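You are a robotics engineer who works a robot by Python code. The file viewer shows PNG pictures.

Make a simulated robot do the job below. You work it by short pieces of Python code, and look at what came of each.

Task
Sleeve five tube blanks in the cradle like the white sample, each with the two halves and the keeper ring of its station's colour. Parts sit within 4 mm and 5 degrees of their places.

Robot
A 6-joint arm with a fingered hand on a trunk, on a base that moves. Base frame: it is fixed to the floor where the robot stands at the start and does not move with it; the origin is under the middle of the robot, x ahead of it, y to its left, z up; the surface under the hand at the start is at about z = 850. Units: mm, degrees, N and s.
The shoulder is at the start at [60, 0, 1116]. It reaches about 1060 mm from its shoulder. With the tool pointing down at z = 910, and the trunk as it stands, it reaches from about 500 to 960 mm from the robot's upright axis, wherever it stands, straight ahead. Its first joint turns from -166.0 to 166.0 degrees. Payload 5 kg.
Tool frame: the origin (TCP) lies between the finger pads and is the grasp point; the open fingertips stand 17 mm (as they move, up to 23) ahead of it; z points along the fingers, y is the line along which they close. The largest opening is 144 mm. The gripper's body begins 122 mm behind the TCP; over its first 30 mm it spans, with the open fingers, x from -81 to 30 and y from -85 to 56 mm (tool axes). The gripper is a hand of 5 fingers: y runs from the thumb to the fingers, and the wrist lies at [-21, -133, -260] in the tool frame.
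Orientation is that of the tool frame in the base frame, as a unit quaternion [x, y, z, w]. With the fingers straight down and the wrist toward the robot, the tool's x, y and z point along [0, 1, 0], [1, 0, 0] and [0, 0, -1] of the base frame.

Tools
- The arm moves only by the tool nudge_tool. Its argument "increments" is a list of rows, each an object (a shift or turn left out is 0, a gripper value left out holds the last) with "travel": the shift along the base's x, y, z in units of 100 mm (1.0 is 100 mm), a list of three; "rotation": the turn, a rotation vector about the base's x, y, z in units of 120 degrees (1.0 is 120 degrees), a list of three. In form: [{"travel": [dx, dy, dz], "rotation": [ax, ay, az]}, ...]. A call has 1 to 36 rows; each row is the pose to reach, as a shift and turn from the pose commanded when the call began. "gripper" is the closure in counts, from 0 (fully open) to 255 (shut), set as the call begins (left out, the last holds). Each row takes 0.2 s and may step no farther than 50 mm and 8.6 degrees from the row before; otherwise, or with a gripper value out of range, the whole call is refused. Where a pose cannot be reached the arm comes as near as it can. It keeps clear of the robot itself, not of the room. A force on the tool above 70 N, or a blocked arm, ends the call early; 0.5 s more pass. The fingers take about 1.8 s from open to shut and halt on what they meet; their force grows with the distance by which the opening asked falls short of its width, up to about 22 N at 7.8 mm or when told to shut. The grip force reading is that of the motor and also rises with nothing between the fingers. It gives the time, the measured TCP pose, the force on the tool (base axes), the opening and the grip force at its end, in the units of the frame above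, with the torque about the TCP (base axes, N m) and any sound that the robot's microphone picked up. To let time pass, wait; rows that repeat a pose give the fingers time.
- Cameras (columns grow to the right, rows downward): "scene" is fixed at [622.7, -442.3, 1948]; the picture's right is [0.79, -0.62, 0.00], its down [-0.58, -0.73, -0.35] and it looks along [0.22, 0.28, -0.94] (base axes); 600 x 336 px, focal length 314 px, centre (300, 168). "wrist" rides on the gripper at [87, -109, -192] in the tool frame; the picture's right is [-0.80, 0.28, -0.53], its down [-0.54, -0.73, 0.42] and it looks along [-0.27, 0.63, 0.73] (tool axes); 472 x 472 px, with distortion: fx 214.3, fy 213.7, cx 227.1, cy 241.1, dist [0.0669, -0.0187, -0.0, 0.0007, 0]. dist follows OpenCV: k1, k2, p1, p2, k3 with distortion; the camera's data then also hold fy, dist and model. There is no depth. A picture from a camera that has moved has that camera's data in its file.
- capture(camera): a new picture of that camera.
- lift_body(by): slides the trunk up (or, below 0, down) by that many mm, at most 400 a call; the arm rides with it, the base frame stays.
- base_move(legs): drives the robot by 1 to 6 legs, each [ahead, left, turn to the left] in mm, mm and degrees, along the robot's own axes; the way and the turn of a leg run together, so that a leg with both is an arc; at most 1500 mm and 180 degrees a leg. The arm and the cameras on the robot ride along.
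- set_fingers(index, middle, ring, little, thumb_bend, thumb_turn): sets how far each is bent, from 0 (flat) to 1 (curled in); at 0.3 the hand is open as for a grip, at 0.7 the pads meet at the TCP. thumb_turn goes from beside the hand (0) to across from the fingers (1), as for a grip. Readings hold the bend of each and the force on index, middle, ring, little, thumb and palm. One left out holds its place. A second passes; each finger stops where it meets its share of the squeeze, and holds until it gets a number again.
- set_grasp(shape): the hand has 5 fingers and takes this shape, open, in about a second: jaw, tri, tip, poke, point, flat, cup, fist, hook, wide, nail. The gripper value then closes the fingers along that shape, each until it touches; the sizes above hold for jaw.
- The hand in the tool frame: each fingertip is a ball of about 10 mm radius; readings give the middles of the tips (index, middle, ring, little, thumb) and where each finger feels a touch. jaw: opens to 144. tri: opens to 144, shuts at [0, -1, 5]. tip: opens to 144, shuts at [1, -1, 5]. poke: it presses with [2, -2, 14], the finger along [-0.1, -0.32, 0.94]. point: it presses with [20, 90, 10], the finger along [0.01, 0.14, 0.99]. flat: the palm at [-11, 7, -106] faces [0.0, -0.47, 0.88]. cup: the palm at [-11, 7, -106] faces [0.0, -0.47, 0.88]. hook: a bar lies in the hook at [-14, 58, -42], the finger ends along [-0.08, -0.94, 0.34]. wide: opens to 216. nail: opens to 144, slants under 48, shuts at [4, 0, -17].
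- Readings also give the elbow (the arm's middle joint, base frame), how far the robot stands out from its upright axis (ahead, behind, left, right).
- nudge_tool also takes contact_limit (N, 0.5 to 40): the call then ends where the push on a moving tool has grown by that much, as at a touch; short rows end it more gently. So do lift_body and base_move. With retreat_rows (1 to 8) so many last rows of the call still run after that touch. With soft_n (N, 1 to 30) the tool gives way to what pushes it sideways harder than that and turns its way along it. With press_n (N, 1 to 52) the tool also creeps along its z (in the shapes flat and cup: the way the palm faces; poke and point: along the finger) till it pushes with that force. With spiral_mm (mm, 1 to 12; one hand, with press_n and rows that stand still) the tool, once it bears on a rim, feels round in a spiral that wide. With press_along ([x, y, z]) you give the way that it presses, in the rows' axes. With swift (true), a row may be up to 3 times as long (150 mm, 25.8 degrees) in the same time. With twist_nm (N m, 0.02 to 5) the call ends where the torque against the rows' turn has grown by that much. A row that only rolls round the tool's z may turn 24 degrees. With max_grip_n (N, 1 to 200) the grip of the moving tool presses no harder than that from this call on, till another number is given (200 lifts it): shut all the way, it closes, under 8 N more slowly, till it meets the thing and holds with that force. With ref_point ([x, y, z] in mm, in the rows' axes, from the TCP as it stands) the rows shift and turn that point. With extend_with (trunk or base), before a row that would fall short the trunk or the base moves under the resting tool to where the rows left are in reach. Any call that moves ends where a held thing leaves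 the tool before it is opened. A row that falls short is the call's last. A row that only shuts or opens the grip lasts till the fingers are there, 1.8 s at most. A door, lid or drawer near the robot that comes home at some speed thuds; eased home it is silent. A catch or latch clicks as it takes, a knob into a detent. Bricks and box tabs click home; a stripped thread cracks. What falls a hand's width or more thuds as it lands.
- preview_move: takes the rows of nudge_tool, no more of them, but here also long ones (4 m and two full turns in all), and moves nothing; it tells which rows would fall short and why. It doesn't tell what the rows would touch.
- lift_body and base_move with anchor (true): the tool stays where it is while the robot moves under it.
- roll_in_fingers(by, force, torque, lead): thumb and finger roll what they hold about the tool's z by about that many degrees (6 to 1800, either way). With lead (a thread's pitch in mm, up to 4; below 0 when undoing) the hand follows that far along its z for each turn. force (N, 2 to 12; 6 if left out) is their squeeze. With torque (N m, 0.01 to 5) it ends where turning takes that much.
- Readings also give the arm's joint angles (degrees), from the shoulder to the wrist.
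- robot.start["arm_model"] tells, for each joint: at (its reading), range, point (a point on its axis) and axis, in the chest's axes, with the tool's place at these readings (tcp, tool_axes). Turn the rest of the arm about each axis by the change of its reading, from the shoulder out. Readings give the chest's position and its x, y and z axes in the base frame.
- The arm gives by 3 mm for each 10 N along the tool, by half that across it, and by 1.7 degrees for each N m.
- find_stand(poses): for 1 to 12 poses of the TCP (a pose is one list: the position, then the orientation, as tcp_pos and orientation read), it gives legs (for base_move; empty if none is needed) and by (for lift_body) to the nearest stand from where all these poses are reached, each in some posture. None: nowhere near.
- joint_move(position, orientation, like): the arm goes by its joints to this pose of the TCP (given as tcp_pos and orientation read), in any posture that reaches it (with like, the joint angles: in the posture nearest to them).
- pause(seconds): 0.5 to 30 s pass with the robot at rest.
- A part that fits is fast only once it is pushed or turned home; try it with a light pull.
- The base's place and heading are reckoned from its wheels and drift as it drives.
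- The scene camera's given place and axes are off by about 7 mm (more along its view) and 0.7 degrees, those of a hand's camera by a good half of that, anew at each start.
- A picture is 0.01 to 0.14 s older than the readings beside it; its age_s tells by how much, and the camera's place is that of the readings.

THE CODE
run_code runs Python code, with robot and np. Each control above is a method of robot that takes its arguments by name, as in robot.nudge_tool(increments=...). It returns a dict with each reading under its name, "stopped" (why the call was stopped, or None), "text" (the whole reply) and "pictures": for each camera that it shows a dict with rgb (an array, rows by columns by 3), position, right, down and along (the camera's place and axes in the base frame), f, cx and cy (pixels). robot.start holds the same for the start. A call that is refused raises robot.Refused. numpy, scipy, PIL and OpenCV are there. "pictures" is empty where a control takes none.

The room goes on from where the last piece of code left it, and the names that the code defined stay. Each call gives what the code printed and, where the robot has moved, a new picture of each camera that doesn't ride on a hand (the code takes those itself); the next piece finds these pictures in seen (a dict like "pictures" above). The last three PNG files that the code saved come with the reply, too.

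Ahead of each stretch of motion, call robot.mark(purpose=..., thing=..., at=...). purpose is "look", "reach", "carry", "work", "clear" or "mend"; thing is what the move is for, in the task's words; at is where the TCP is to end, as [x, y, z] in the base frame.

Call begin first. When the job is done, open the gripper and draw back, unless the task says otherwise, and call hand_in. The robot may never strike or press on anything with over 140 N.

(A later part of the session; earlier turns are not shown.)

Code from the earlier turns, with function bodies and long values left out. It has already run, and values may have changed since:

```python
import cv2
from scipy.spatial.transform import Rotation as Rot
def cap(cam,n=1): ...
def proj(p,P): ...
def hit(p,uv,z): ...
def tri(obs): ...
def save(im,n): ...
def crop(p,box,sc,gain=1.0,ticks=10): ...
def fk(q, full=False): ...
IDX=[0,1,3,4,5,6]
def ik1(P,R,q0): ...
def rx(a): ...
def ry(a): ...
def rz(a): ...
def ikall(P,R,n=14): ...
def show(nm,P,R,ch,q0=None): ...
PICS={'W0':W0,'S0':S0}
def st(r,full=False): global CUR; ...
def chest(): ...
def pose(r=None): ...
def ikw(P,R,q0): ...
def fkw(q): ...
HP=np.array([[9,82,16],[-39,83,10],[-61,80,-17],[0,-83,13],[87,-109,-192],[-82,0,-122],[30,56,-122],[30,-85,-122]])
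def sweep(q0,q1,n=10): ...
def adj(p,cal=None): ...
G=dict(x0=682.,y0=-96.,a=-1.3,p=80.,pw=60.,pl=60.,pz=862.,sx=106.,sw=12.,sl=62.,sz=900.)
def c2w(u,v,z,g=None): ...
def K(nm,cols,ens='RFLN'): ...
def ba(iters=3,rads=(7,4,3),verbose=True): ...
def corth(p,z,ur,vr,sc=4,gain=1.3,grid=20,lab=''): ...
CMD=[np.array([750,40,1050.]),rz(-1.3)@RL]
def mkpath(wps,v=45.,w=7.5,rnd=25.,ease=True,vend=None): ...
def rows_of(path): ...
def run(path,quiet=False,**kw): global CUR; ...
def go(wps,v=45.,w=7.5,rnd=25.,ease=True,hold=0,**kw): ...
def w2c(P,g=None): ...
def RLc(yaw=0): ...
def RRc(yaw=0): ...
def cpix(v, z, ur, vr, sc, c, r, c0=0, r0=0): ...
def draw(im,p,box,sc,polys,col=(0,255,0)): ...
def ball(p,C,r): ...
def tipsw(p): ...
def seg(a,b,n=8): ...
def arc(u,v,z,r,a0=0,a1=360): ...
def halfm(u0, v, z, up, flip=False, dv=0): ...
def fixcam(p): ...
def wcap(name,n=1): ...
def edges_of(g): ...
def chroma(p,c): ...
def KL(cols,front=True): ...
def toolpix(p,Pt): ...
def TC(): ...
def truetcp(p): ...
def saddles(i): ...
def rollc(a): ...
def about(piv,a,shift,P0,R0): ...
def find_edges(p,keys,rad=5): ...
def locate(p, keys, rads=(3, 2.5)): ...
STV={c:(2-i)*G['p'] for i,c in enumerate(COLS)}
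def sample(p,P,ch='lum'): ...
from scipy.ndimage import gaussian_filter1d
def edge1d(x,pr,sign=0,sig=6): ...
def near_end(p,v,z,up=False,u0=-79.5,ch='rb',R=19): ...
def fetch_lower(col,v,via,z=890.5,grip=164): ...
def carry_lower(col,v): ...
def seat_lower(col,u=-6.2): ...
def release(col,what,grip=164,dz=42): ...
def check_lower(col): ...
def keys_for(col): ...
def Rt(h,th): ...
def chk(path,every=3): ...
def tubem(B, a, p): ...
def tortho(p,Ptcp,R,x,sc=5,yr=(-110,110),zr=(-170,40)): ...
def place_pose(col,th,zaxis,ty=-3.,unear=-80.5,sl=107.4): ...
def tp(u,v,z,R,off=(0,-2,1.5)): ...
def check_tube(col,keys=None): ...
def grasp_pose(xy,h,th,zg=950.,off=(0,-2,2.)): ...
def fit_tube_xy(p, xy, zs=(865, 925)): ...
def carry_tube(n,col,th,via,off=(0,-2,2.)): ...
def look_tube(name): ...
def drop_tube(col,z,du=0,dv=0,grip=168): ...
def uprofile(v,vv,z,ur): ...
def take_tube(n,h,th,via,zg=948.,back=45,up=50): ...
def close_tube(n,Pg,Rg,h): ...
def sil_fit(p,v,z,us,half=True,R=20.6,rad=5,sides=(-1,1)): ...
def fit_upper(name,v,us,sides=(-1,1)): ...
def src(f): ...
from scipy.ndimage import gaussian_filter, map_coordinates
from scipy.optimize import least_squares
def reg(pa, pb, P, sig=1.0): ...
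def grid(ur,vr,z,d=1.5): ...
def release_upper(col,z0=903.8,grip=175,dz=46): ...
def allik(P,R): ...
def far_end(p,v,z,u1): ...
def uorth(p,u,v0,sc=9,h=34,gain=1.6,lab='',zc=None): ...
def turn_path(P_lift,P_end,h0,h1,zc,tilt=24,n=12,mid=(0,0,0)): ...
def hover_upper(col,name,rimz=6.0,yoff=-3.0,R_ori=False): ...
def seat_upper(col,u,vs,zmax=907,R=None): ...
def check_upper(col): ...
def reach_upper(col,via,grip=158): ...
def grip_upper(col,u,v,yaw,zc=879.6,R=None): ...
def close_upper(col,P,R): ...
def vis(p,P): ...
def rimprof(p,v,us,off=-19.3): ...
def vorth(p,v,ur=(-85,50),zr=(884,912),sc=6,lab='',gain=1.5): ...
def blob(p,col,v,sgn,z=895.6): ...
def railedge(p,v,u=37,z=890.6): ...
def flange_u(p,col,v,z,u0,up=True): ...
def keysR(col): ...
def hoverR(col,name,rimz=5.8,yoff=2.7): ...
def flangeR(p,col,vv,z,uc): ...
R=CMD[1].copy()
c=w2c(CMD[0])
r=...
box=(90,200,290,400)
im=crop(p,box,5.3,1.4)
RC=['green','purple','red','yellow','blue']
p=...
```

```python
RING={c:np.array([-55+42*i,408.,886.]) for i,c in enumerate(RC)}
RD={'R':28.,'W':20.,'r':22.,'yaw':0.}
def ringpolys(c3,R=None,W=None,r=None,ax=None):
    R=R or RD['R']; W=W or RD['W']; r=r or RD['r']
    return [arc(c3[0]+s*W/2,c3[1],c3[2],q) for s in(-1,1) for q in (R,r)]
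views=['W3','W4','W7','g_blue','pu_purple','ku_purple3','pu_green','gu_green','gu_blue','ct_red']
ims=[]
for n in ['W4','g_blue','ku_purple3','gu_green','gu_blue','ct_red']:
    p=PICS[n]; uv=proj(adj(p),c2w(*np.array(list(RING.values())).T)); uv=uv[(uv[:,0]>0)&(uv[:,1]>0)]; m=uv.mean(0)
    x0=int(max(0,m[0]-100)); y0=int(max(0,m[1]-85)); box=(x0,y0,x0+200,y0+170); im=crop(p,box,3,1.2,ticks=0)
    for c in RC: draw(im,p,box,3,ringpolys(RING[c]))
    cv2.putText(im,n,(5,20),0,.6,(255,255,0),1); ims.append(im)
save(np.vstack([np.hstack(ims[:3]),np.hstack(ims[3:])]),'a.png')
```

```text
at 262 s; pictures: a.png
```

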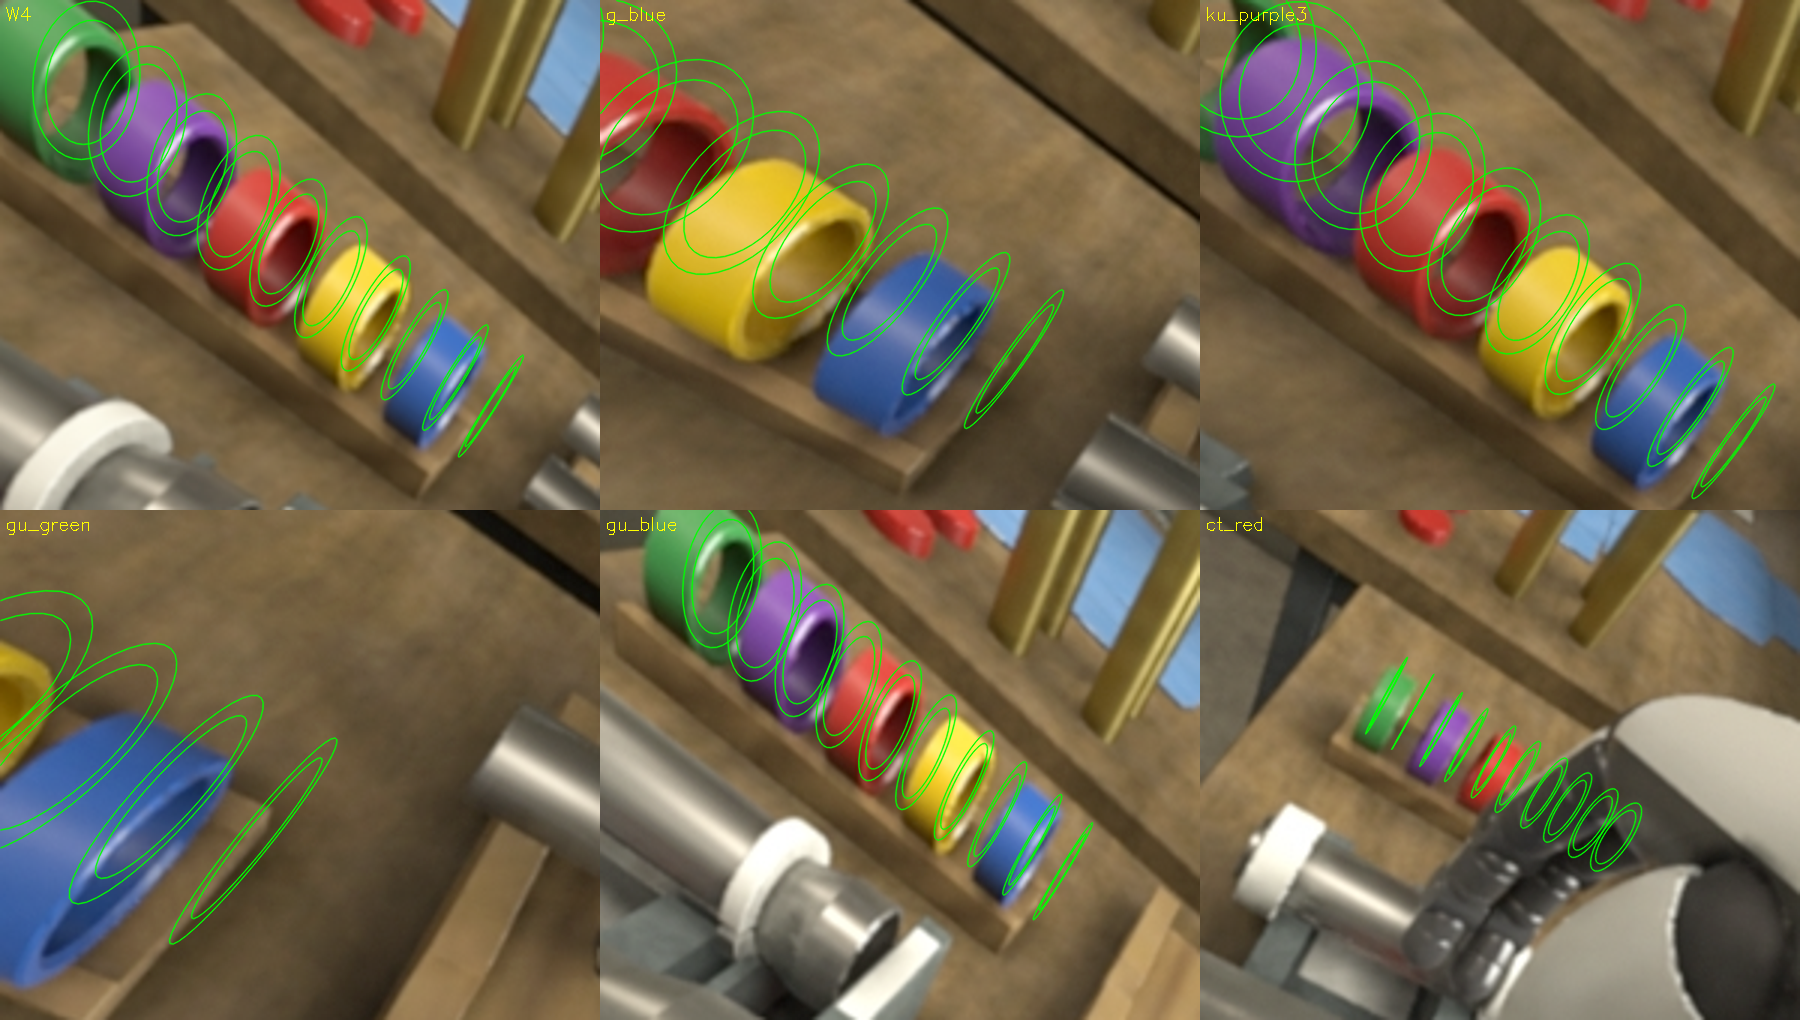

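```python
def hue_mask(p,col):
    hsv=cv2.cvtColor(p['rgb'],cv2.COLOR_RGB2HSV).astype(float); h,s,v=hsv[...,0]*2,hsv[...,1]/255,hsv[...,2]
    if col=='red': return ((h<12)|(h>345))&(s>.45)
    if col=='yellow': return (h>42)&(h<62)&(s>.6)
    if col=='green': return (h>90)&(h<150)&(s>.25)
    if col=='blue': return (h>205)&(h<240)&(s>.35)
    if col=='purple': return (h>255)&(h<300)&(s>.3)
def ringpts(C,ax,R,W,n=72,bev=1.0):
    ax=ax/np.linalg.norm(ax); e1=np.cross(ax,[0,0,1.]); e1/=np.linalg.norm(e1); e2=np.cross(ax,e1); t=np.linspace(0,2*np.pi,n,endpoint=False); cs=np.outer(np.cos(t),e1)+np.outer(np.sin(t),e2)
    return np.concatenate([C+ax*s*(W/2-a)+cs*(R-b) for s in(-1,1) for a,b in((0,bev),(bev*.3,bev*.3),(bev,0))])
def ring_edges(p,col,C,ax,R,W,rad,others=(),nd=48):
    pa=adj(p); P=ringpts(C,ax,R,W); d=P-pa['position']
    if ((d@pa['along'])<.4*np.linalg.norm(d,axis=1)).any(): return []
    uv=proj(pa,P); hull=cv2.convexHull(uv.astype(np.float32))[:,0].astype(float); ch=chroma(p,col); out=[]
    L=np.r_[0,np.cumsum(np.linalg.norm(np.diff(np.r_[hull,hull[:1]],axis=0),axis=1))]; H=np.r_[hull,hull[:1]]; cen=hull.mean(0)
    at=lambda s:np.array([np.interp(s%L[-1],L,H[:,0]),np.interp(s%L[-1],L,H[:,1])])
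    hs=[cv2.convexHull(proj(pa,ringpts(Co,ax,R,W,24)).astype(np.float32)) for Co in others if np.linalg.norm(Co-pa['position'])<np.linalg.norm(C-pa['position'])]
    hh,ww=ch.shape; ts=np.arange(-rad,rad+.01,.2)
    for s in np.linspace(0,L[-1],nd,endpoint=False):
        a=at(s); tg=at(s+.7)-at(s-.7); nrm=np.array([tg[1],-tg[0]]); nrm/=np.linalg.norm(nrm)
        if nrm@(a-cen)<0: nrm=-nrm
        if not(rad+2<a[0]<ww-rad-2 and rad+2<a[1]<hh-rad-2): continue
        if any(cv2.pointPolygonTest(h,(float(a[0]),float(a[1])),True)>-2 for h in hs): continue
        pr=map_coordinates(ch,[a[1]+ts*nrm[1],a[0]+ts*nrm[0]],order=1); g=-gaussian_filter1d(pr,3,order=1,mode='nearest'); j=np.argmax(g)
        if j<3 or j>len(ts)-4 or pr[:j].max()-pr[j:].min()<.4*np.percentile(ch[int(cen[1])-4:int(cen[1])+5,int(cen[0])-4:int(cen[0])+5] if 5<cen[0]<ww-5 and 5<cen[1]<hh-5 else pr,80): continue
        w=np.clip(g-.5*g[j],0,None)*(np.abs(ts-ts[j])<1.6); out.append((a+nrm*(w*ts).sum()/w.sum(),nrm))
    return out
def ring_res(p,E,C,ax,R,W):
    if not E: return np.zeros(0)
    uv=proj(adj(p),ringpts(C,ax,R,W)); U=np.array([e[0] for e in E]); N=np.array([e[1] for e in E])
    return (uv@N.T).max(0)-(U*N).sum(1)
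def axc(yaw=0,pit=0): return rz(G['a']+yaw)@ry(-pit)@np.array([1.,0,0])
RING={c:np.array([-65+42*i,404.,878.]) for i,c in enumerate(RC)}
views=['W3','W4','g_blue','pu_purple','ku_purple3','pu_green','gu_green','gu_blue','pu_blue','ct_red','W7','W9']
for rad in (6,4,2.5,2):
    EE={(n,c):ring_edges(PICS[n],c,c2w(*RING[c]),axc(RD['yaw']),RD['R'],RD['W'],rad,[c2w(*RING[o]) for o in RC if o!=c]) for n in views for c in RC if not(n in('ct_red','W7','W9') and c in('yellow','blue','red'))}
    def f(x):
        return np.concatenate([ring_res(PICS[n],E,c2w(x[RC.index(c)],x[5+RC.index(c)],x[10]),axc(x[13]),x[11],x[12]) for (n,c),E in EE.items()])/.5
    x0=np.r_[[RING[c][0] for c in RC],[RING[c][1] for c in RC],RING['red'][2],RD['R'],RD['W'],RD['yaw']]
    s_=least_squares(f,x0,loss='soft_l1'); x=s_.x
    for i,c in enumerate(RC): RING[c]=np.array([x[i],x[5+i],x[10]])
    RD.update(R=x[11],W=x[12],yaw=x[13]); print(rad,len(s_.fun),x.round(1),np.sqrt(np.mean(s_.fun**2)).round(2))
ims=[]
for n in ['W4','g_blue','ku_purple3','gu_green','gu_blue','ct_red']:
    p=PICS[n]; uv=proj(adj(p),c2w(*np.array(list(RING.values())).T)); uv=uv[(uv[:,0]>0)&(uv[:,1]>0)]; m=uv.mean(0)
    x0=int(max(0,m[0]-100)); y0=int(max(0,m[1]-85)); box=(x0,y0,x0+200,y0+170); im=crop(p,box,3,1.2,ticks=0)
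    for c in RC: draw(im,p,box,3,ringpolys(RING[c],r=21.5))
    cv2.putText(im,n,(5,20),0,.6,(255,255,0),1); ims.append(im)
save(np.vstack([np.hstack(ims[:3]),np.hstack(ims[3:])]),'a.png')
```

```text
6 1285 [-60.6 -20.4  19.6  64.2  99.5 391.9 391.9 392.1 392.6 391.8 888.9  25.3
  20.   -2.3] 4.67
code128:27: RuntimeWarning: invalid value encountered in divide
  w=np.clip(g-.5*g[j],0,None)*(np.abs(ts-ts[j])<1.6); out.append((a+nrm*(w*ts).sum()/w.sum(),nrm))
Traceback (most recent call last):
  File "code128", line 41, in <module>
    s_=least_squares(f,x0,loss='soft_l1'); x=s_.x
ValueError: Residuals are not finite in the initial point.
at 262 s; pictures: none, as the robot has not moved
```

```python
_re=ring_edges
def ring_edges(*a,**k):
    with np.errstate(all='ignore'): return [e for e in _re(*a,**k) if np.isfinite(e[0]).all()]
for rad in (5,4,2.5,2):
    EE={(n,c):ring_edges(PICS[n],c,c2w(*RING[c]),axc(RD['yaw']),RD['R'],RD['W'],rad,[c2w(*RING[o]) for o in RC if o!=c]) for n in views for c in RC if not(n in('ct_red','W7','W9') and c in('yellow','blue','red'))}
    def f(x):
        return np.concatenate([ring_res(PICS[n],E,c2w(x[RC.index(c)],x[5+RC.index(c)],x[10]),axc(x[13]),x[11],x[12]) for (n,c),E in EE.items()])/.5
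    x0=np.r_[[RING[c][0] for c in RC],[RING[c][1] for c in RC],RING['red'][2],RD['R'],RD['W'],RD['yaw']]
    s_=least_squares(f,x0,loss='cauchy'); x=s_.x
    for i,c in enumerate(RC): RING[c]=np.array([x[i],x[5+i],x[10]])
    RD.update(R=x[11],W=x[12],yaw=x[13]); print(rad,len(s_.fun),x.round(1),np.sqrt(np.mean(s_.fun**2)).round(2))
ims=[]
for n in ['W4','g_blue','ku_purple3','gu_green','gu_blue','ct_red']:
    p=PICS[n]; uv=proj(adj(p),c2w(*np.array(list(RING.values())).T)); uv=uv[(uv[:,0]>0)&(uv[:,1]>0)]; m=uv.mean(0)
    x0=int(max(0,m[0]-100)); y0=int(max(0,m[1]-85)); box=(x0,y0,x0+200,y0+170); im=crop(p,box,3,1.2,ticks=0)
    for c in RC: draw(im,p,box,3,ringpolys(RING[c],r=21.5))
    cv2.putText(im,n,(5,20),0,.6,(255,255,0),1); ims.append(im)
save(np.vstack([np.hstack(ims[:3]),np.hstack(ims[3:])]),'a.png')
```

```text
5 1509 [-60.4 -20.6  19.   65.6  98.9 390.1 389.8 390.3 390.4 390.1 890.1  26.
  20.1  -1.1] 2.95
4 1380 [-60.4 -20.6  19.   69.5  99.  390.1 389.8 390.3 390.4 390.  890.   26.2
  20.2  -0.9] 1.94
2.5 1260 [-6.040e+01 -2.060e+01  1.910e+01  6.990e+01  9.890e+01  3.902e+02
  3.898e+02  3.901e+02  3.906e+02  3.901e+02  8.900e+02  2.630e+01
  2.010e+01 -8.000e-01] 1.02
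2 1213 [-6.040e+01 -2.060e+01  1.910e+01  7.000e+01  9.890e+01  3.901e+02
  3.898e+02  3.901e+02  3.906e+02  3.902e+02  8.899e+02  2.630e+01
  2.010e+01 -8.000e-01] 0.7
at 262 s; pictures: a.png
```

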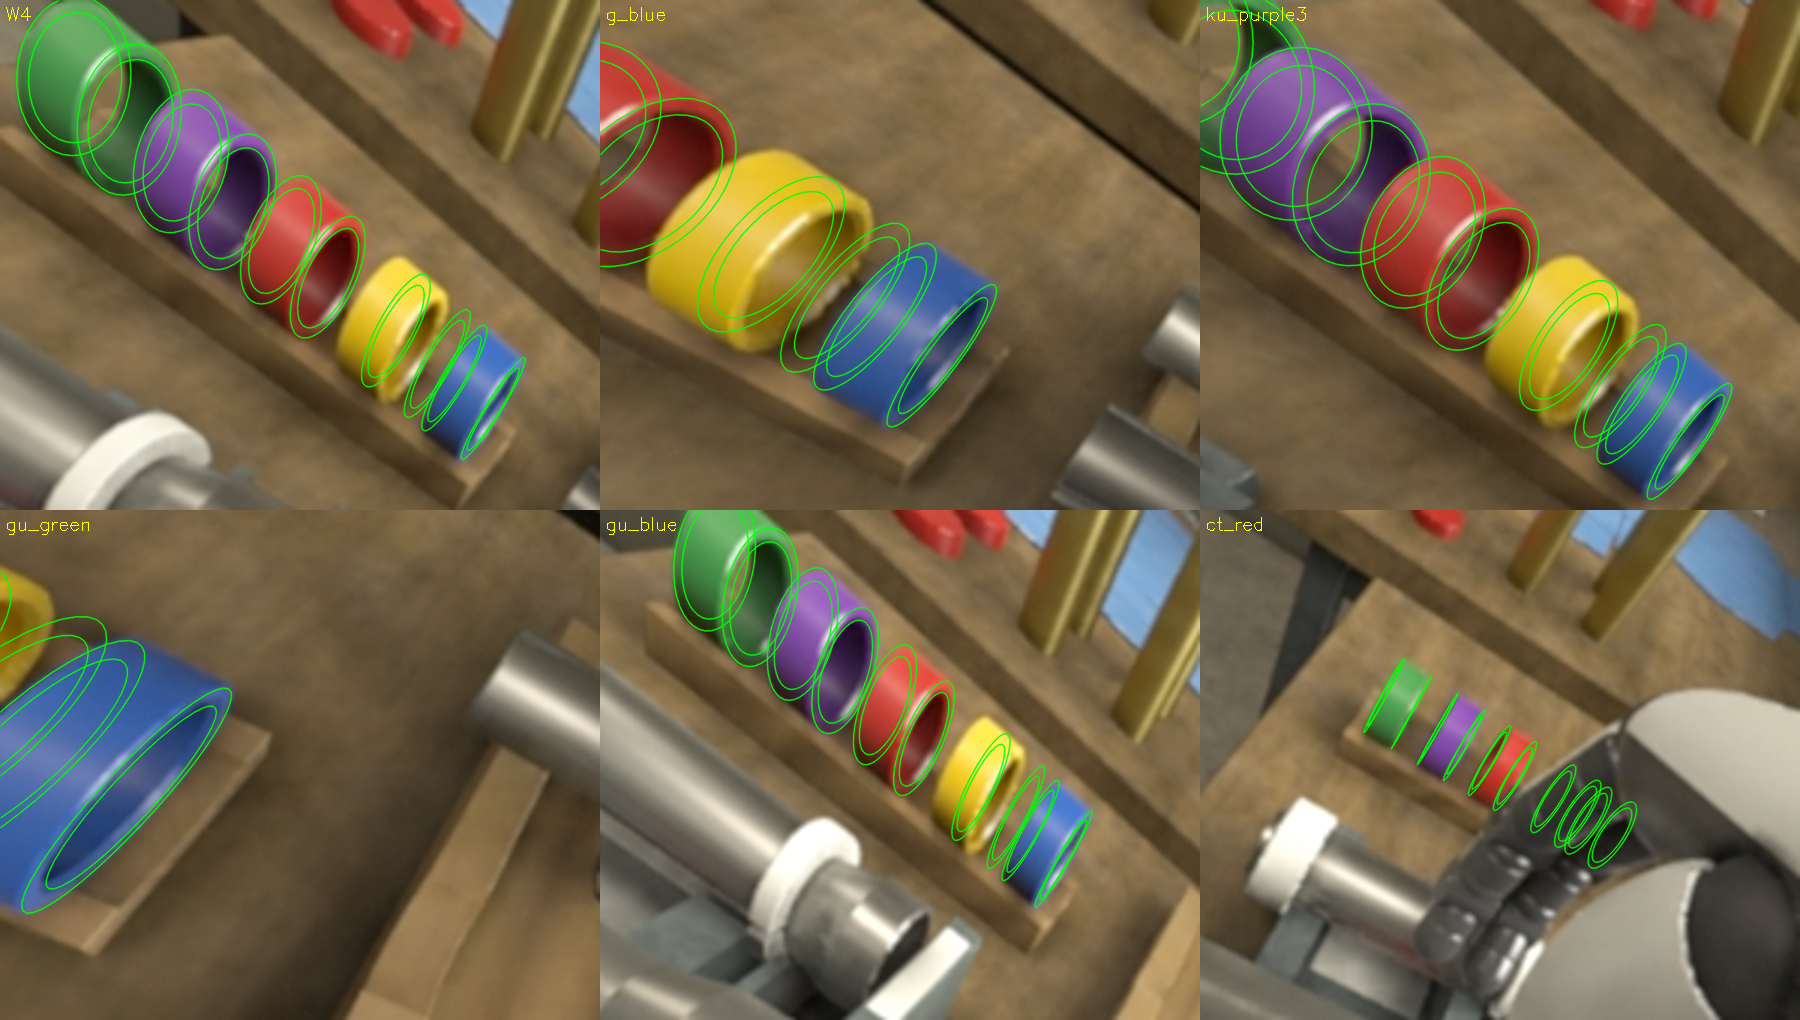

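```python
RING['yellow']=np.array([59.0,390.1,889.9])
a=crop(PICS['gu_green'],(20,230,140,350),7,1.4); b=crop(PICS['ku_purple3'],(90,110,210,230),7,1.4)
save(np.hstack([a,b]),'a.png')
a=crop(PICS['ct_red'],(180,150,260,230),10,1.4); b=crop(PICS['W4'],(0,10,100,110),8,1.4)
save(np.hstack([a,b]),'b.png')
# sample ring
SR=np.array([-66.5,240.1,897.4]); sv=['hu_red','su_red','cu_red','ct_red','W7','W9','ht_red','ct_blue','gu_blue','hu_green','cu_green']
Rs,Ws=26.3,20.1
for rad in (3,2):
    EE={n:ring_edges(PICS[n],'white',c2w(*SR),axc(),Rs,Ws,rad) for n in sv}
    s_=least_squares(lambda x:np.concatenate([ring_res(PICS[n],E,c2w(*x[:3]),axc(),x[3],x[4]) for n,E in EE.items()])/.5,np.r_[SR,Rs,Ws],loss='cauchy'); SR=s_.x[:3]; Rs,Ws=s_.x[3:]
    print(s_.x.round(2),len(s_.fun),np.sqrt(np.mean(s_.fun**2)))
ims=[]
for n in ['su_red','ct_red','W7','ht_red']:
    p=PICS[n]; m=proj(adj(p),c2w(*SR)); x0=int(m[0]-42); y0=int(m[1]-42); box=(x0,y0,x0+84,y0+84); im=crop(p,box,5,1.2,ticks=0); draw(im,p,box,5,ringpolys(SR,Rs,Ws,21.3)); ims.append(im)
save(np.hstack(ims),'c.png')
```

```text
[-65.39 240.11 898.47  27.01  19.87] 312 1.6493611064772893
[-65.35 240.12 898.48  27.01  19.98] 284 0.7993148847658241
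at 262 s; pictures: a.png, b.png, c.png
```

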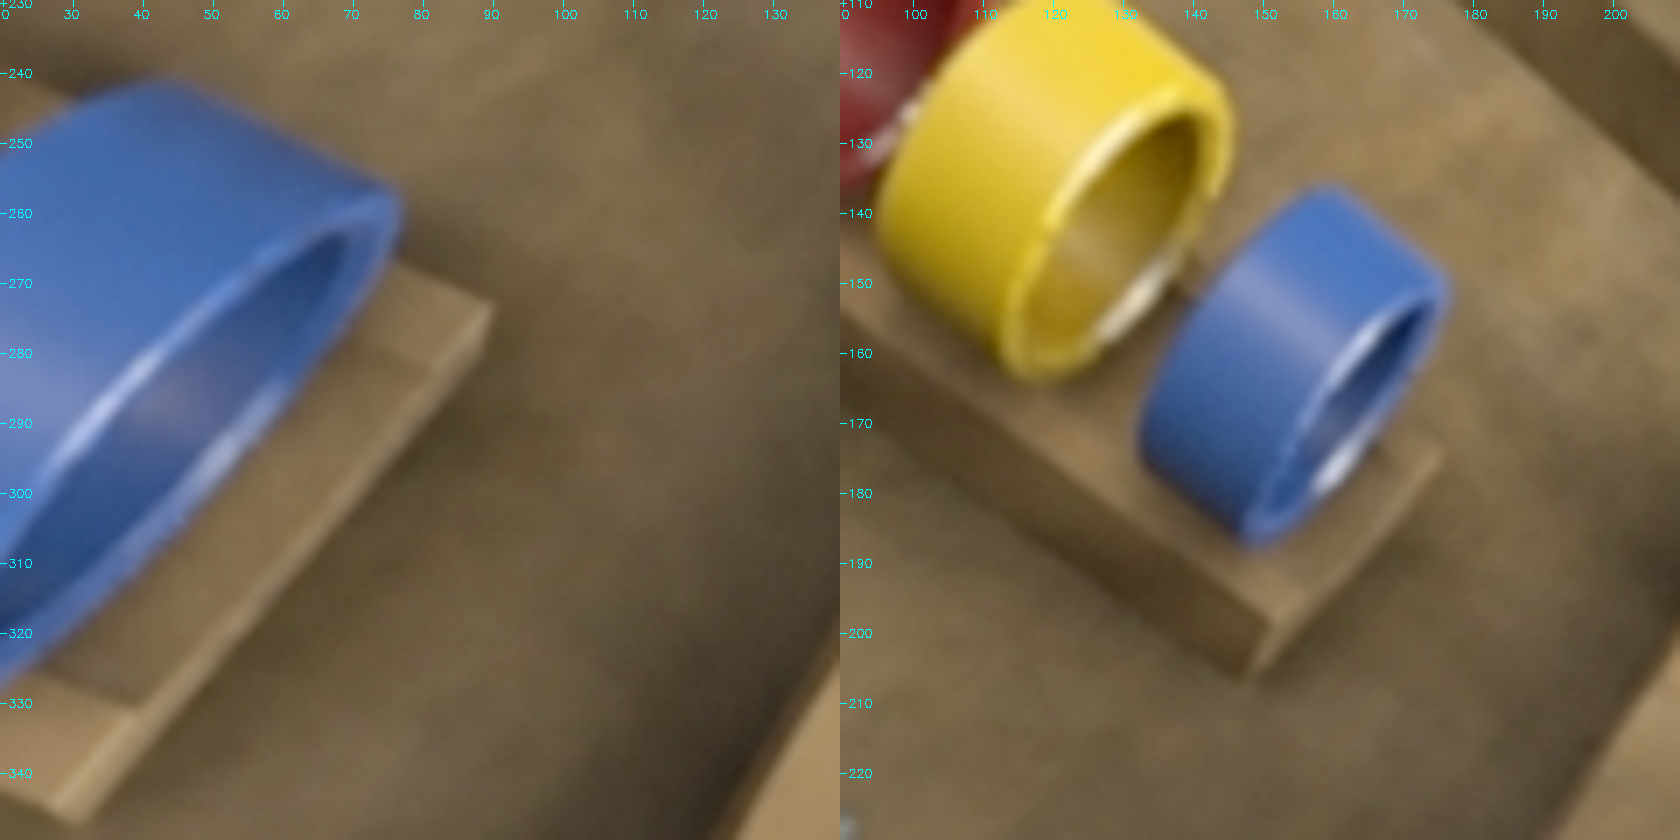

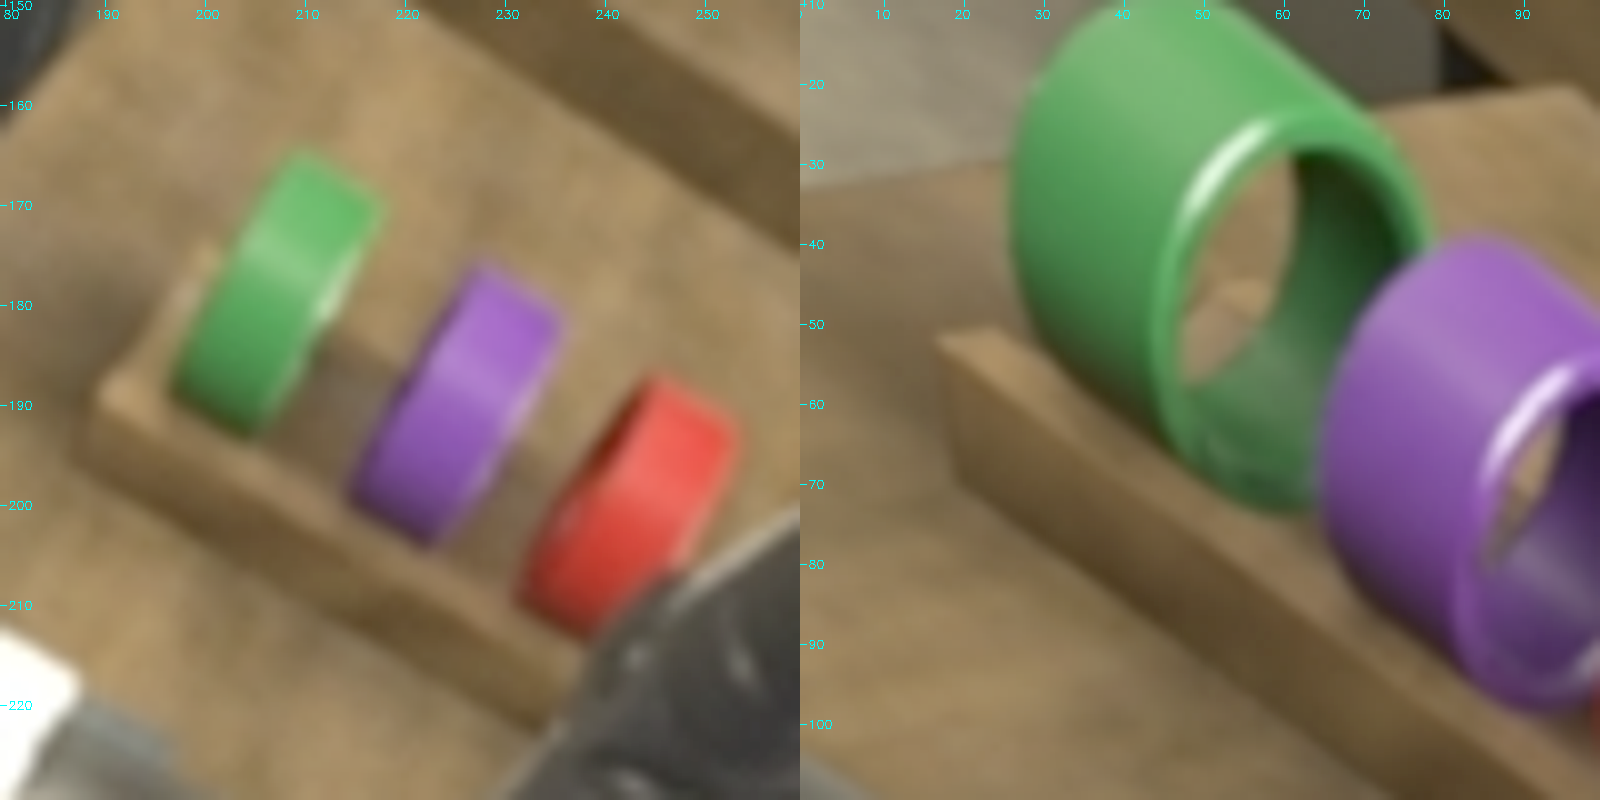

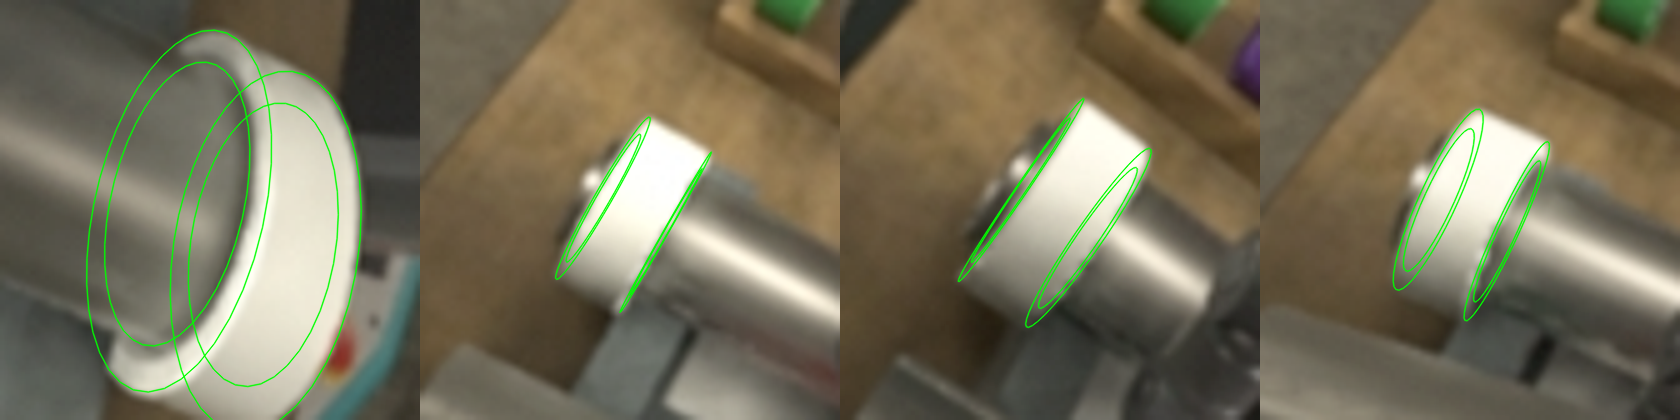

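```python
for nm,ob in [('far right top',[('gu_green',(27,344.5)),('ku_purple3',(151.7,199.5))]),('far left top',[('gu_green',(89.5,273.5)),('ku_purple3',(175,174.5))]),('near right top',[('ct_red',(189.5,188.7)),('W4',(16.5,52))]),('near right bottom',[('ct_red',(187,195.5)),('W4',(19.5,69))]),('far right inner',[('gu_green',(38.5,331)),('ku_purple3',(156,194.5))])]:
    X,res=tri([(adj(PICS[n]),np.array(uv)) for n,uv in ob]); print(nm,w2c(X).round(1),res)
print(w2c(hit(adj(PICS['gu_green']),(38.5,331),868)),w2c(hit(adj(PICS['gu_green']),(81,283),868)))
print(CUR['text'])
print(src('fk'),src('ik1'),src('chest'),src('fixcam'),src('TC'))
```

```text
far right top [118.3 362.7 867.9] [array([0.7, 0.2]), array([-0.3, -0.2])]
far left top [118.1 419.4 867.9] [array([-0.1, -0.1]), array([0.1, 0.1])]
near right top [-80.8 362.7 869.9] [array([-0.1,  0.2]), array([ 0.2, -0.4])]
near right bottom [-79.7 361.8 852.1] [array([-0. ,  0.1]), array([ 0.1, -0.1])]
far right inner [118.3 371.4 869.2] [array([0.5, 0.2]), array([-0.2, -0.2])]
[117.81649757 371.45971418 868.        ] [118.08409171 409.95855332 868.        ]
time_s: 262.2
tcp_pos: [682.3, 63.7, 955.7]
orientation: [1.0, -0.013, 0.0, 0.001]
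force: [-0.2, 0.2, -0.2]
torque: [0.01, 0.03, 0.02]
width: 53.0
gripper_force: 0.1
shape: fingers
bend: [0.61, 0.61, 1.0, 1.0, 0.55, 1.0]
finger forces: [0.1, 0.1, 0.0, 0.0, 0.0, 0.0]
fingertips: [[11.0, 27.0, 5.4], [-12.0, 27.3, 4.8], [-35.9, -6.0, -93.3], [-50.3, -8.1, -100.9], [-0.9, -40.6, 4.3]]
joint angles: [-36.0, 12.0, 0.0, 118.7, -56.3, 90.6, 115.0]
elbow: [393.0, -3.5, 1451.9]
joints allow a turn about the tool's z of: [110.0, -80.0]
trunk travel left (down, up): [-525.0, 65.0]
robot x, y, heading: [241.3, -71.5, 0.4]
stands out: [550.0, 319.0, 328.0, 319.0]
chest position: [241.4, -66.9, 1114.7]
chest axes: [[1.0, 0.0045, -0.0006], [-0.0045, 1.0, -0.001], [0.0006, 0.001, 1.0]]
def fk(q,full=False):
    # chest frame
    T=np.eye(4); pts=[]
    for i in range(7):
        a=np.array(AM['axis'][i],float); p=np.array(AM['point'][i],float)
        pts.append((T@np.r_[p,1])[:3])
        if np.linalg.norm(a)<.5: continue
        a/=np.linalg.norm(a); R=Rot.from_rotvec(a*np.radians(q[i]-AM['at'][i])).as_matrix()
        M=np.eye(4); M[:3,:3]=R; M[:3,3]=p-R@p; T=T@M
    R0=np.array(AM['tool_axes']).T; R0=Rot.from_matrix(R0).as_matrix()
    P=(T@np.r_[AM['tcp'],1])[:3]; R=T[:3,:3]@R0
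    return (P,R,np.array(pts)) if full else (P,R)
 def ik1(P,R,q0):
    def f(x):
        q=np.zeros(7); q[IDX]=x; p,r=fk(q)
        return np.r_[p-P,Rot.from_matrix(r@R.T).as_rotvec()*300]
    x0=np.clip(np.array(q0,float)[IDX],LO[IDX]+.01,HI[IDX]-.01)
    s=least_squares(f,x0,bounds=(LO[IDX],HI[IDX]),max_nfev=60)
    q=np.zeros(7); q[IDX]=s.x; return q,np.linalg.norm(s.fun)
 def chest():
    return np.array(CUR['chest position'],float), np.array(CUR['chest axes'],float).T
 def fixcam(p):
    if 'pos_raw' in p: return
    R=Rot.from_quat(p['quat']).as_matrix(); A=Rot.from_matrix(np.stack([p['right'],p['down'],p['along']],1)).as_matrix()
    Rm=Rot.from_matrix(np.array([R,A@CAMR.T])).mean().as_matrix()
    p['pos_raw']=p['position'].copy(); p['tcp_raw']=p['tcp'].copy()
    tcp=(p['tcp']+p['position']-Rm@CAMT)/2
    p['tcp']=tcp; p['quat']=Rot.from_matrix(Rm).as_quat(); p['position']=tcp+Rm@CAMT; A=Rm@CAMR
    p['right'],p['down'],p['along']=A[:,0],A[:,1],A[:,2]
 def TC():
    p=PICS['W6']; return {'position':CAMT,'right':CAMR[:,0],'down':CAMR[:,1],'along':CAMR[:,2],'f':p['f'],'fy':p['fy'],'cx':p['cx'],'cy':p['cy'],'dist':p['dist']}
at 262 s; pictures: none, as the robot has not moved
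```

```python
def Rring(phi,th=27,yaw=0): return rz(yaw)@rollc(phi)@Rt(G['a'],th)
def ik_at(P,R,shift,q):
    c,A=chest(); return ik1(A.T@(np.array(P,float)-c-np.array(shift)),A.T@R,q)
def allik2(P,R,shift):
    out=[]; az=np.degrees(np.arctan2(P[1]-133+67-shift[1],P[0]-222-302-shift[0]))
    for q5 in (-120,-40,40,120):
        for q6 in (-80,80):
            for q7 in (-120,0,120):
                q=np.array([-az,30,0,120,q5,q6,q7],float); q2,e=ik_at(P,R,shift,q)
                if e<.5 and not any(np.abs(q2-o).max()<2 for o in out): out.append(q2)
    return out
poses=[('pick green',c2w(-62,390,890),Rring(0)),('pick blue',c2w(97,390,890),Rring(0)),('pl red',c2w(-68,160,898),Rring(25)),('pre red',c2w(-105,160,898),Rring(25)),('pl green',c2w(-68,0,898),Rring(25)),('pl purple',c2w(-68,-160,898),Rring(25))]
for sh in [(-210,0,0),(-280,0,0),(-260,100,0)]:
    print(sh)
    for nm,P,R in poses: print('  ',nm,[q[IDX].round().astype(int).tolist() for q in allik2(P,R,sh)])
```

```text
(-210, 0, 0)
   pick green [[-37, 31, 129, 13, -56, -57], [-37, 31, 129, 163, 56, 93]]
   pick blue [[-26, 43, 103, -9, -42, -50], [-26, 43, 103, 149, 42, 108]]
   pl red [[7, 37, 140, -19, -101, -20], [7, 37, 140, 99, 101, 97]]
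   pre red [[8, 36, 145, -18, -105, -22], [8, 36, 145, 96, 105, 92]]
   pl green [[34, 39, 132, -46, -101, -14], [34, 39, 132, 72, 101, 104]]
   pl purple [[51, 46, 113, -61, -106, 0], [51, 46, 113, 52, 106, 113]]
(-280, 0, 0)
   pick green [[-31, 36, 118, 3, -50, -55], [-31, 36, 118, 157, 50, 98]]
   pick blue [[-23, 50, 89, -20, -36, -44], [-23, 50, 89, 142, 36, 118]]
   pl red [[6, 40, 129, -22, -94, -17], [6, 40, 129, 102, 94, 106]]
   pre red [[6, 38, 135, -20, -98, -19], [6, 38, 135, 101, 98, 102]]
   pl green [[28, 42, 122, -43, -97, -9], [28, 42, 122, 78, 97, 112]]
   pl purple [[45, 49, 104, -58, -103, 4], [45, 49, 104, 58, 103, 120]]
(-260, 100, 0)
   pick green [[-20, 31, 129, -7, -58, -49], [-20, 31, 129, 142, 58, 99]]
   pick blue [[-14, 44, 101, -27, -45, -39], [-14, 44, 101, 130, 45, 118]]
   pl red [[22, 40, 128, -36, -97, -14], [22, 40, 128, 85, 97, 107]]
   pre red [[24, 39, 134, -36, -100, -16], [24, 39, 134, 82, 100, 102]]
   pl green [[41, 45, 114, -54, -101, -2], [41, 45, 114, 64, 101, 115]]
   pl purple [[53, 55, 91, -62, -109, 15], [53, 55, 91, 48, 109, 124]]
at 262 s; pictures: none, as the robot has not moved
```

```python
sh=np.array([-241,71,0.])
poses=[('pre green',c2w(-125,390,905),Rring(0)),('pick green',c2w(-62,390,890),Rring(0)),('pick blue',c2w(97,390,890),Rring(0)),('pl red',c2w(-68,160,898),Rring(33)),('pre red',c2w(-125,160,898),Rring(33)),('pl green',c2w(-68,0,898),Rring(33)),('pre green',c2w(-125,0,898),Rring(33)),('pl purple',c2w(-68,-160,898),Rring(33))]
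for nm,P,R in poses: print('  ',nm,[q[IDX].round().astype(int).tolist() for q in allik2(P,R,sh)])
q0=np.array(CUR['joint angles'],float)
def sweep2(q0,q1,sh,n=10):
    for s in np.linspace(0,1,n+1):
        q=np.array(q0)*(1-s)+np.array(q1)*s; P,R,pts=fkw(q); P=P+sh; H=P+HP@R.T
        print('%.1f'%s,P.round(),'z-axis',R[:,2].round(2),'min',H.min(0).round(),'max',H.max(0).round())
for q1 in allik2(c2w(-135,390,930),Rring(0),sh): print(q1.round()); sweep2(q0,q1,sh)
```

```text
pre green [[-30, 23, 140, 7, -61, -53], [-30, 23, 140, 154, 61, 93]]
   pick green [[-25, 30, 130, 0, -58, -52], [-25, 30, 130, 148, 58, 97]]
   pick blue [[-18, 43, 103, -21, -44, -43], [-18, 43, 103, 136, 44, 114]]
   pl red [[19, 44, 130, -28, -108, -9], [19, 44, 130, 83, 108, 103]]
   pre red [[23, 42, 139, -29, -112, -13], [23, 42, 139, 78, 112, 94]]
   pl green [[40, 47, 118, -48, -109, 2], [40, 47, 118, 62, 109, 112]]
   pre green [[45, 45, 125, -52, -111, -2], [45, 45, 125, 56, 111, 106]]
   pl purple [[54, 56, 96, -56, -116, 19], [54, 56, 96, 47, 116, 122]]
[-31.  18.   0. 142.   6. -57. -54.]
0.0 [440. 135. 955.] z-axis [ 0. -0. -1.] min [358.  53. 939.] max [ 529.  242. 1147.]
0.1 [436. 168. 919.] z-axis [-0.17  0.09 -0.98] min [381.  70. 890.] max [ 512.  284. 1112.]
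0.2 [429. 199. 892.] z-axis [-0.31  0.1  -0.95] min [372.  98. 852.] max [ 524.  317. 1091.]
0.3 [425. 225. 871.] z-axis [-0.38  0.05 -0.92] min [350. 137. 825.] max [ 530.  337. 1079.]
0.4 [427. 247. 855.] z-axis [-0.36 -0.02 -0.93] min [345. 167. 811.] max [ 523.  340. 1071.]
0.5 [436. 266. 845.] z-axis [-0.25 -0.08 -0.96] min [357. 198. 808.] max [ 533.  329. 1060.]
0.6 [453. 281. 841.] z-axis [-0.07 -0.11 -0.99] min [327. 229. 815.] max [ 554.  352. 1041.]
0.7 [477. 294. 846.] z-axis [ 0.17 -0.11 -0.98] min [311. 227. 830.] max [ 570.  370. 1014.]
0.8 [506. 302. 862.] z-axis [ 0.44 -0.09 -0.89] min [309. 225. 842.] max [ 579.  379. 1007.]
0.9 [536. 304. 890.] z-axis [ 0.69 -0.05 -0.72] min [322. 222. 872.] max [ 585.  385. 1034.]
1.0 [560. 300. 930.] z-axis [ 0.89 -0.02 -0.45] min [346. 197. 915.] max [ 589.  383. 1058.]
[-31.  18.   0. 142. 156.  57.  95.]
0.0 [440. 135. 955.] z-axis [ 0. -0. -1.] min [358.  53. 939.] max [ 529.  242. 1147.]
0.1 [363. 190. 917.] z-axis [-0.17  0.23 -0.96] min [290. 103. 884.] max [ 503.  272. 1104.]
0.2 [305. 259. 905.] z-axis [-0.24  0.47 -0.85] min [221. 145. 861.] max [ 476.  334. 1068.]
0.3 [274. 331. 914.] z-axis [-0.21  0.69 -0.7 ] min [181. 201. 864.] max [ 450.  392. 1047.]
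0.4 [275. 397. 935.] z-axis [-0.08  0.84 -0.54] min [176. 238. 885.] max [ 428.  437. 1060.]
0.5 [304. 446. 959.] z-axis [ 0.13  0.91 -0.4 ] min [206. 240. 914.] max [ 411.  469. 1076.]
0.6 [356. 472. 978.] z-axis [ 0.37  0.88 -0.31] min [264. 239. 941.] max [ 437.  519. 1090.]
0.7 [419. 468. 986.] z-axis [ 0.61  0.75 -0.27] min [300. 233. 958.] max [ 493.  536. 1097.]
0.8 [482. 435. 981.] z-axis [ 0.79  0.53 -0.29] min [347. 223. 960.] max [ 541.  517. 1095.]
0.9 [532. 377. 961.] z-axis [ 0.89  0.26 -0.36] min [363. 211. 945.] max [ 568.  464. 1081.]
1.0 [560. 300. 930.] z-axis [ 0.89 -0.02 -0.45] min [346. 197. 915.] max [ 589.  383. 1058.]
at 262 s; pictures: none, as the robot has not moved
```

```python
print('side table corner',w2c(tri([(adj(PICS['S3']),np.array((114.5,105))),(adj(PICS['ct_red']),np.array((167,100.5)))])[0]).round())
q1=allik2(c2w(-135,390,930),Rring(0),sh)[1]
def swing(P0,q0,q1,P1,n=14,bump=(0,0,25)):
    w=[]
    for s in np.linspace(0,1,n+1)[1:]:
        R=fkw(q0*(1-s)+q1*s)[1]; w.append((P0*(1-s)+P1*s+np.array(bump)*4*s*(1-s),R))
    return w
w=swing(CMD[0]+sh,q0,q1,c2w(-135,390,930),bump=(-15,15,25)); q=q0.copy()
for P,R in w:
    q2,e=ik_at(P,R,sh,q); H=P+HP@R.T; print(P.round(),q2[IDX].round(),round(e,2),'dq',np.abs(q2-q).max().round(),'min',H.min(0).round(),'max',H.max(0).round()); q=q2
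print(sum(np.degrees(Rot.from_matrix(w[i+1][1]@w[i][1].T).magnitude()) for i in range(len(w)-1)))
```

```text
side table corner [-250.  631.  844.]
[444. 154. 960.] [-30.  15. 111. -46.  95. 104.] 0.0 dq 11.0 min [374.  75. 932.] max [ 571.  237. 1150.]
[449. 169. 964.] [-23.  18. 106. -37. 100.  96.] 0.0 dq 9.0 min [371.  70. 925.] max [ 605.  249. 1142.]
[455. 183. 967.] [-17.  21. 102. -28. 104.  91.] 0.0 dq 9.0 min [370.  67. 921.] max [ 628.  256. 1125.]
[462. 197. 968.] [-12.  24. 100. -19. 107.  88.] 0.0 dq 9.0 min [369.  69. 919.] max [ 638.  260. 1103.]
[469. 210. 969.] [ -8.  26. 101. -10. 107.  87.] 0.0 dq 10.0 min [372.  76. 919.] max [ 635.  259. 1098.]
[476. 222. 969.] [ -4.  27. 104.   1. 106.  88.] 0.0 dq 11.0 min [377.  48. 920.] max [ 619.  255. 1092.]
[485. 234. 968.] [ -1.  27. 109.  14. 102.  90.] 0.0 dq 12.0 min [387.  28. 923.] max [ 592.  257. 1085.]
[494. 246. 965.] [  1.  27. 116.  27.  97.  92.] 0.0 dq 13.0 min [401.  18. 926.] max [ 575.  286. 1079.]
[503. 256. 962.] [  2.  25. 123.  42.  91.  93.] 0.0 dq 15.0 min [399.  19. 929.] max [ 582.  313. 1073.]
[513. 266. 958.] [  0.  23. 131.  59.  85.  94.] 0.0 dq 17.0 min [391.  33. 931.] max [ 585.  337. 1069.]
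[524. 276. 952.] [ -4.  21. 137.  79.  80.  94.] 0.0 dq 20.0 min [390.  59. 930.] max [ 585.  356. 1066.]
[535. 284. 946.] [-11.  19. 142. 102.  74.  95.] 0.0 dq 23.0 min [391.  96. 928.] max [ 582.  370. 1063.]
[547. 293. 938.] [-21.  18. 144. 128.  66.  96.] 0.0 dq 26.0 min [363. 143. 923.] max [ 576.  379. 1061.]
[560. 300. 930.] [-31.  18. 142. 156.  57.  95.] 0.0 dq 28.0 min [346. 197. 915.] max [ 589.  383. 1058.]
179.41939536281885
at 262 s; pictures: none, as the robot has not moved
```

```python
robot.mark(purpose='reach',thing='green keeper ring',at=c2w(-66,391,892).round().tolist())
Pb,Rb_=pose()
r=robot.base_move(legs=[[-241,72,0]]); st(r); print(r['text'])
P,R=pose(r); CMD[0]=P.copy(); CMD[1]=R.copy()
p=wcap('B1'); s=cap('scene'); PICS['S4']=s
im=crop(p,(0,0,472,472),2.2,1.2,ticks=50)
draw(im,p,(0,0,472,472),2.2,sum([halfm(-79.3,v,897.7,True) for v in list(STV.values())+[240.1]],[])+ringpolys(SR)); save(im,'a.png')
```

```text
t 264.5 tcp [439.6, 134.7, 955.3] q [1.0, -0.013, 0.0, 0.001] F [0.9, 0.7, 0.1] T [-0.05, -0.01, 0.01] w 53.0 gf 0.0 stop None
   J [-36.0, 12.0, 0.0, 118.6, -56.3, 90.8, 114.9] ff [0.0, 0.0, 0.0, 0.0, 0.0, 0.2] tips [[11.0, 27.0, 5.4], [-12.0, 27.3, 4.8], [-35.9, -6.0, -93.3], [-50.3, -8.1, -100.9], [-0.9, -40.6, 4.3]]
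time_s: 264.5
tcp_pos: [439.6, 134.7, 955.3]
orientation: [1.0, -0.013, 0.0, 0.001]
force: [0.9, 0.7, 0.1]
torque: [-0.05, -0.01, 0.01]
width: 53.0
gripper_force: 0.0
shape: fingers
bend: [0.61, 0.61, 1.0, 1.0, 0.55, 1.0]
finger forces: [0.0, 0.0, 0.0, 0.0, 0.0, 0.2]
fingertips: [[11.0, 27.0, 5.4], [-12.0, 27.3, 4.8], [-35.9, -6.0, -93.3], [-50.3, -8.1, -100.9], [-0.9, -40.6, 4.3]]
joint angles: [-36.0, 12.0, 0.0, 118.6, -56.3, 90.8, 114.9]
elbow: [150.8, 69.6, 1453.4]
trunk travel left (down, up): [-525.0, 65.0]
robot x, y, heading: [-0.9, 1.6, 0.1]
stands out: [550.0, 319.0, 328.0, 319.0]
chest position: [-1.2, 2.6, 1116.4]
chest axes: [[1.0, 0.0045, -0.0005], [-0.0045, 1.0, -0.001], [0.0005, 0.001, 1.0]]
at 265 s; pictures: scene, a.png
```

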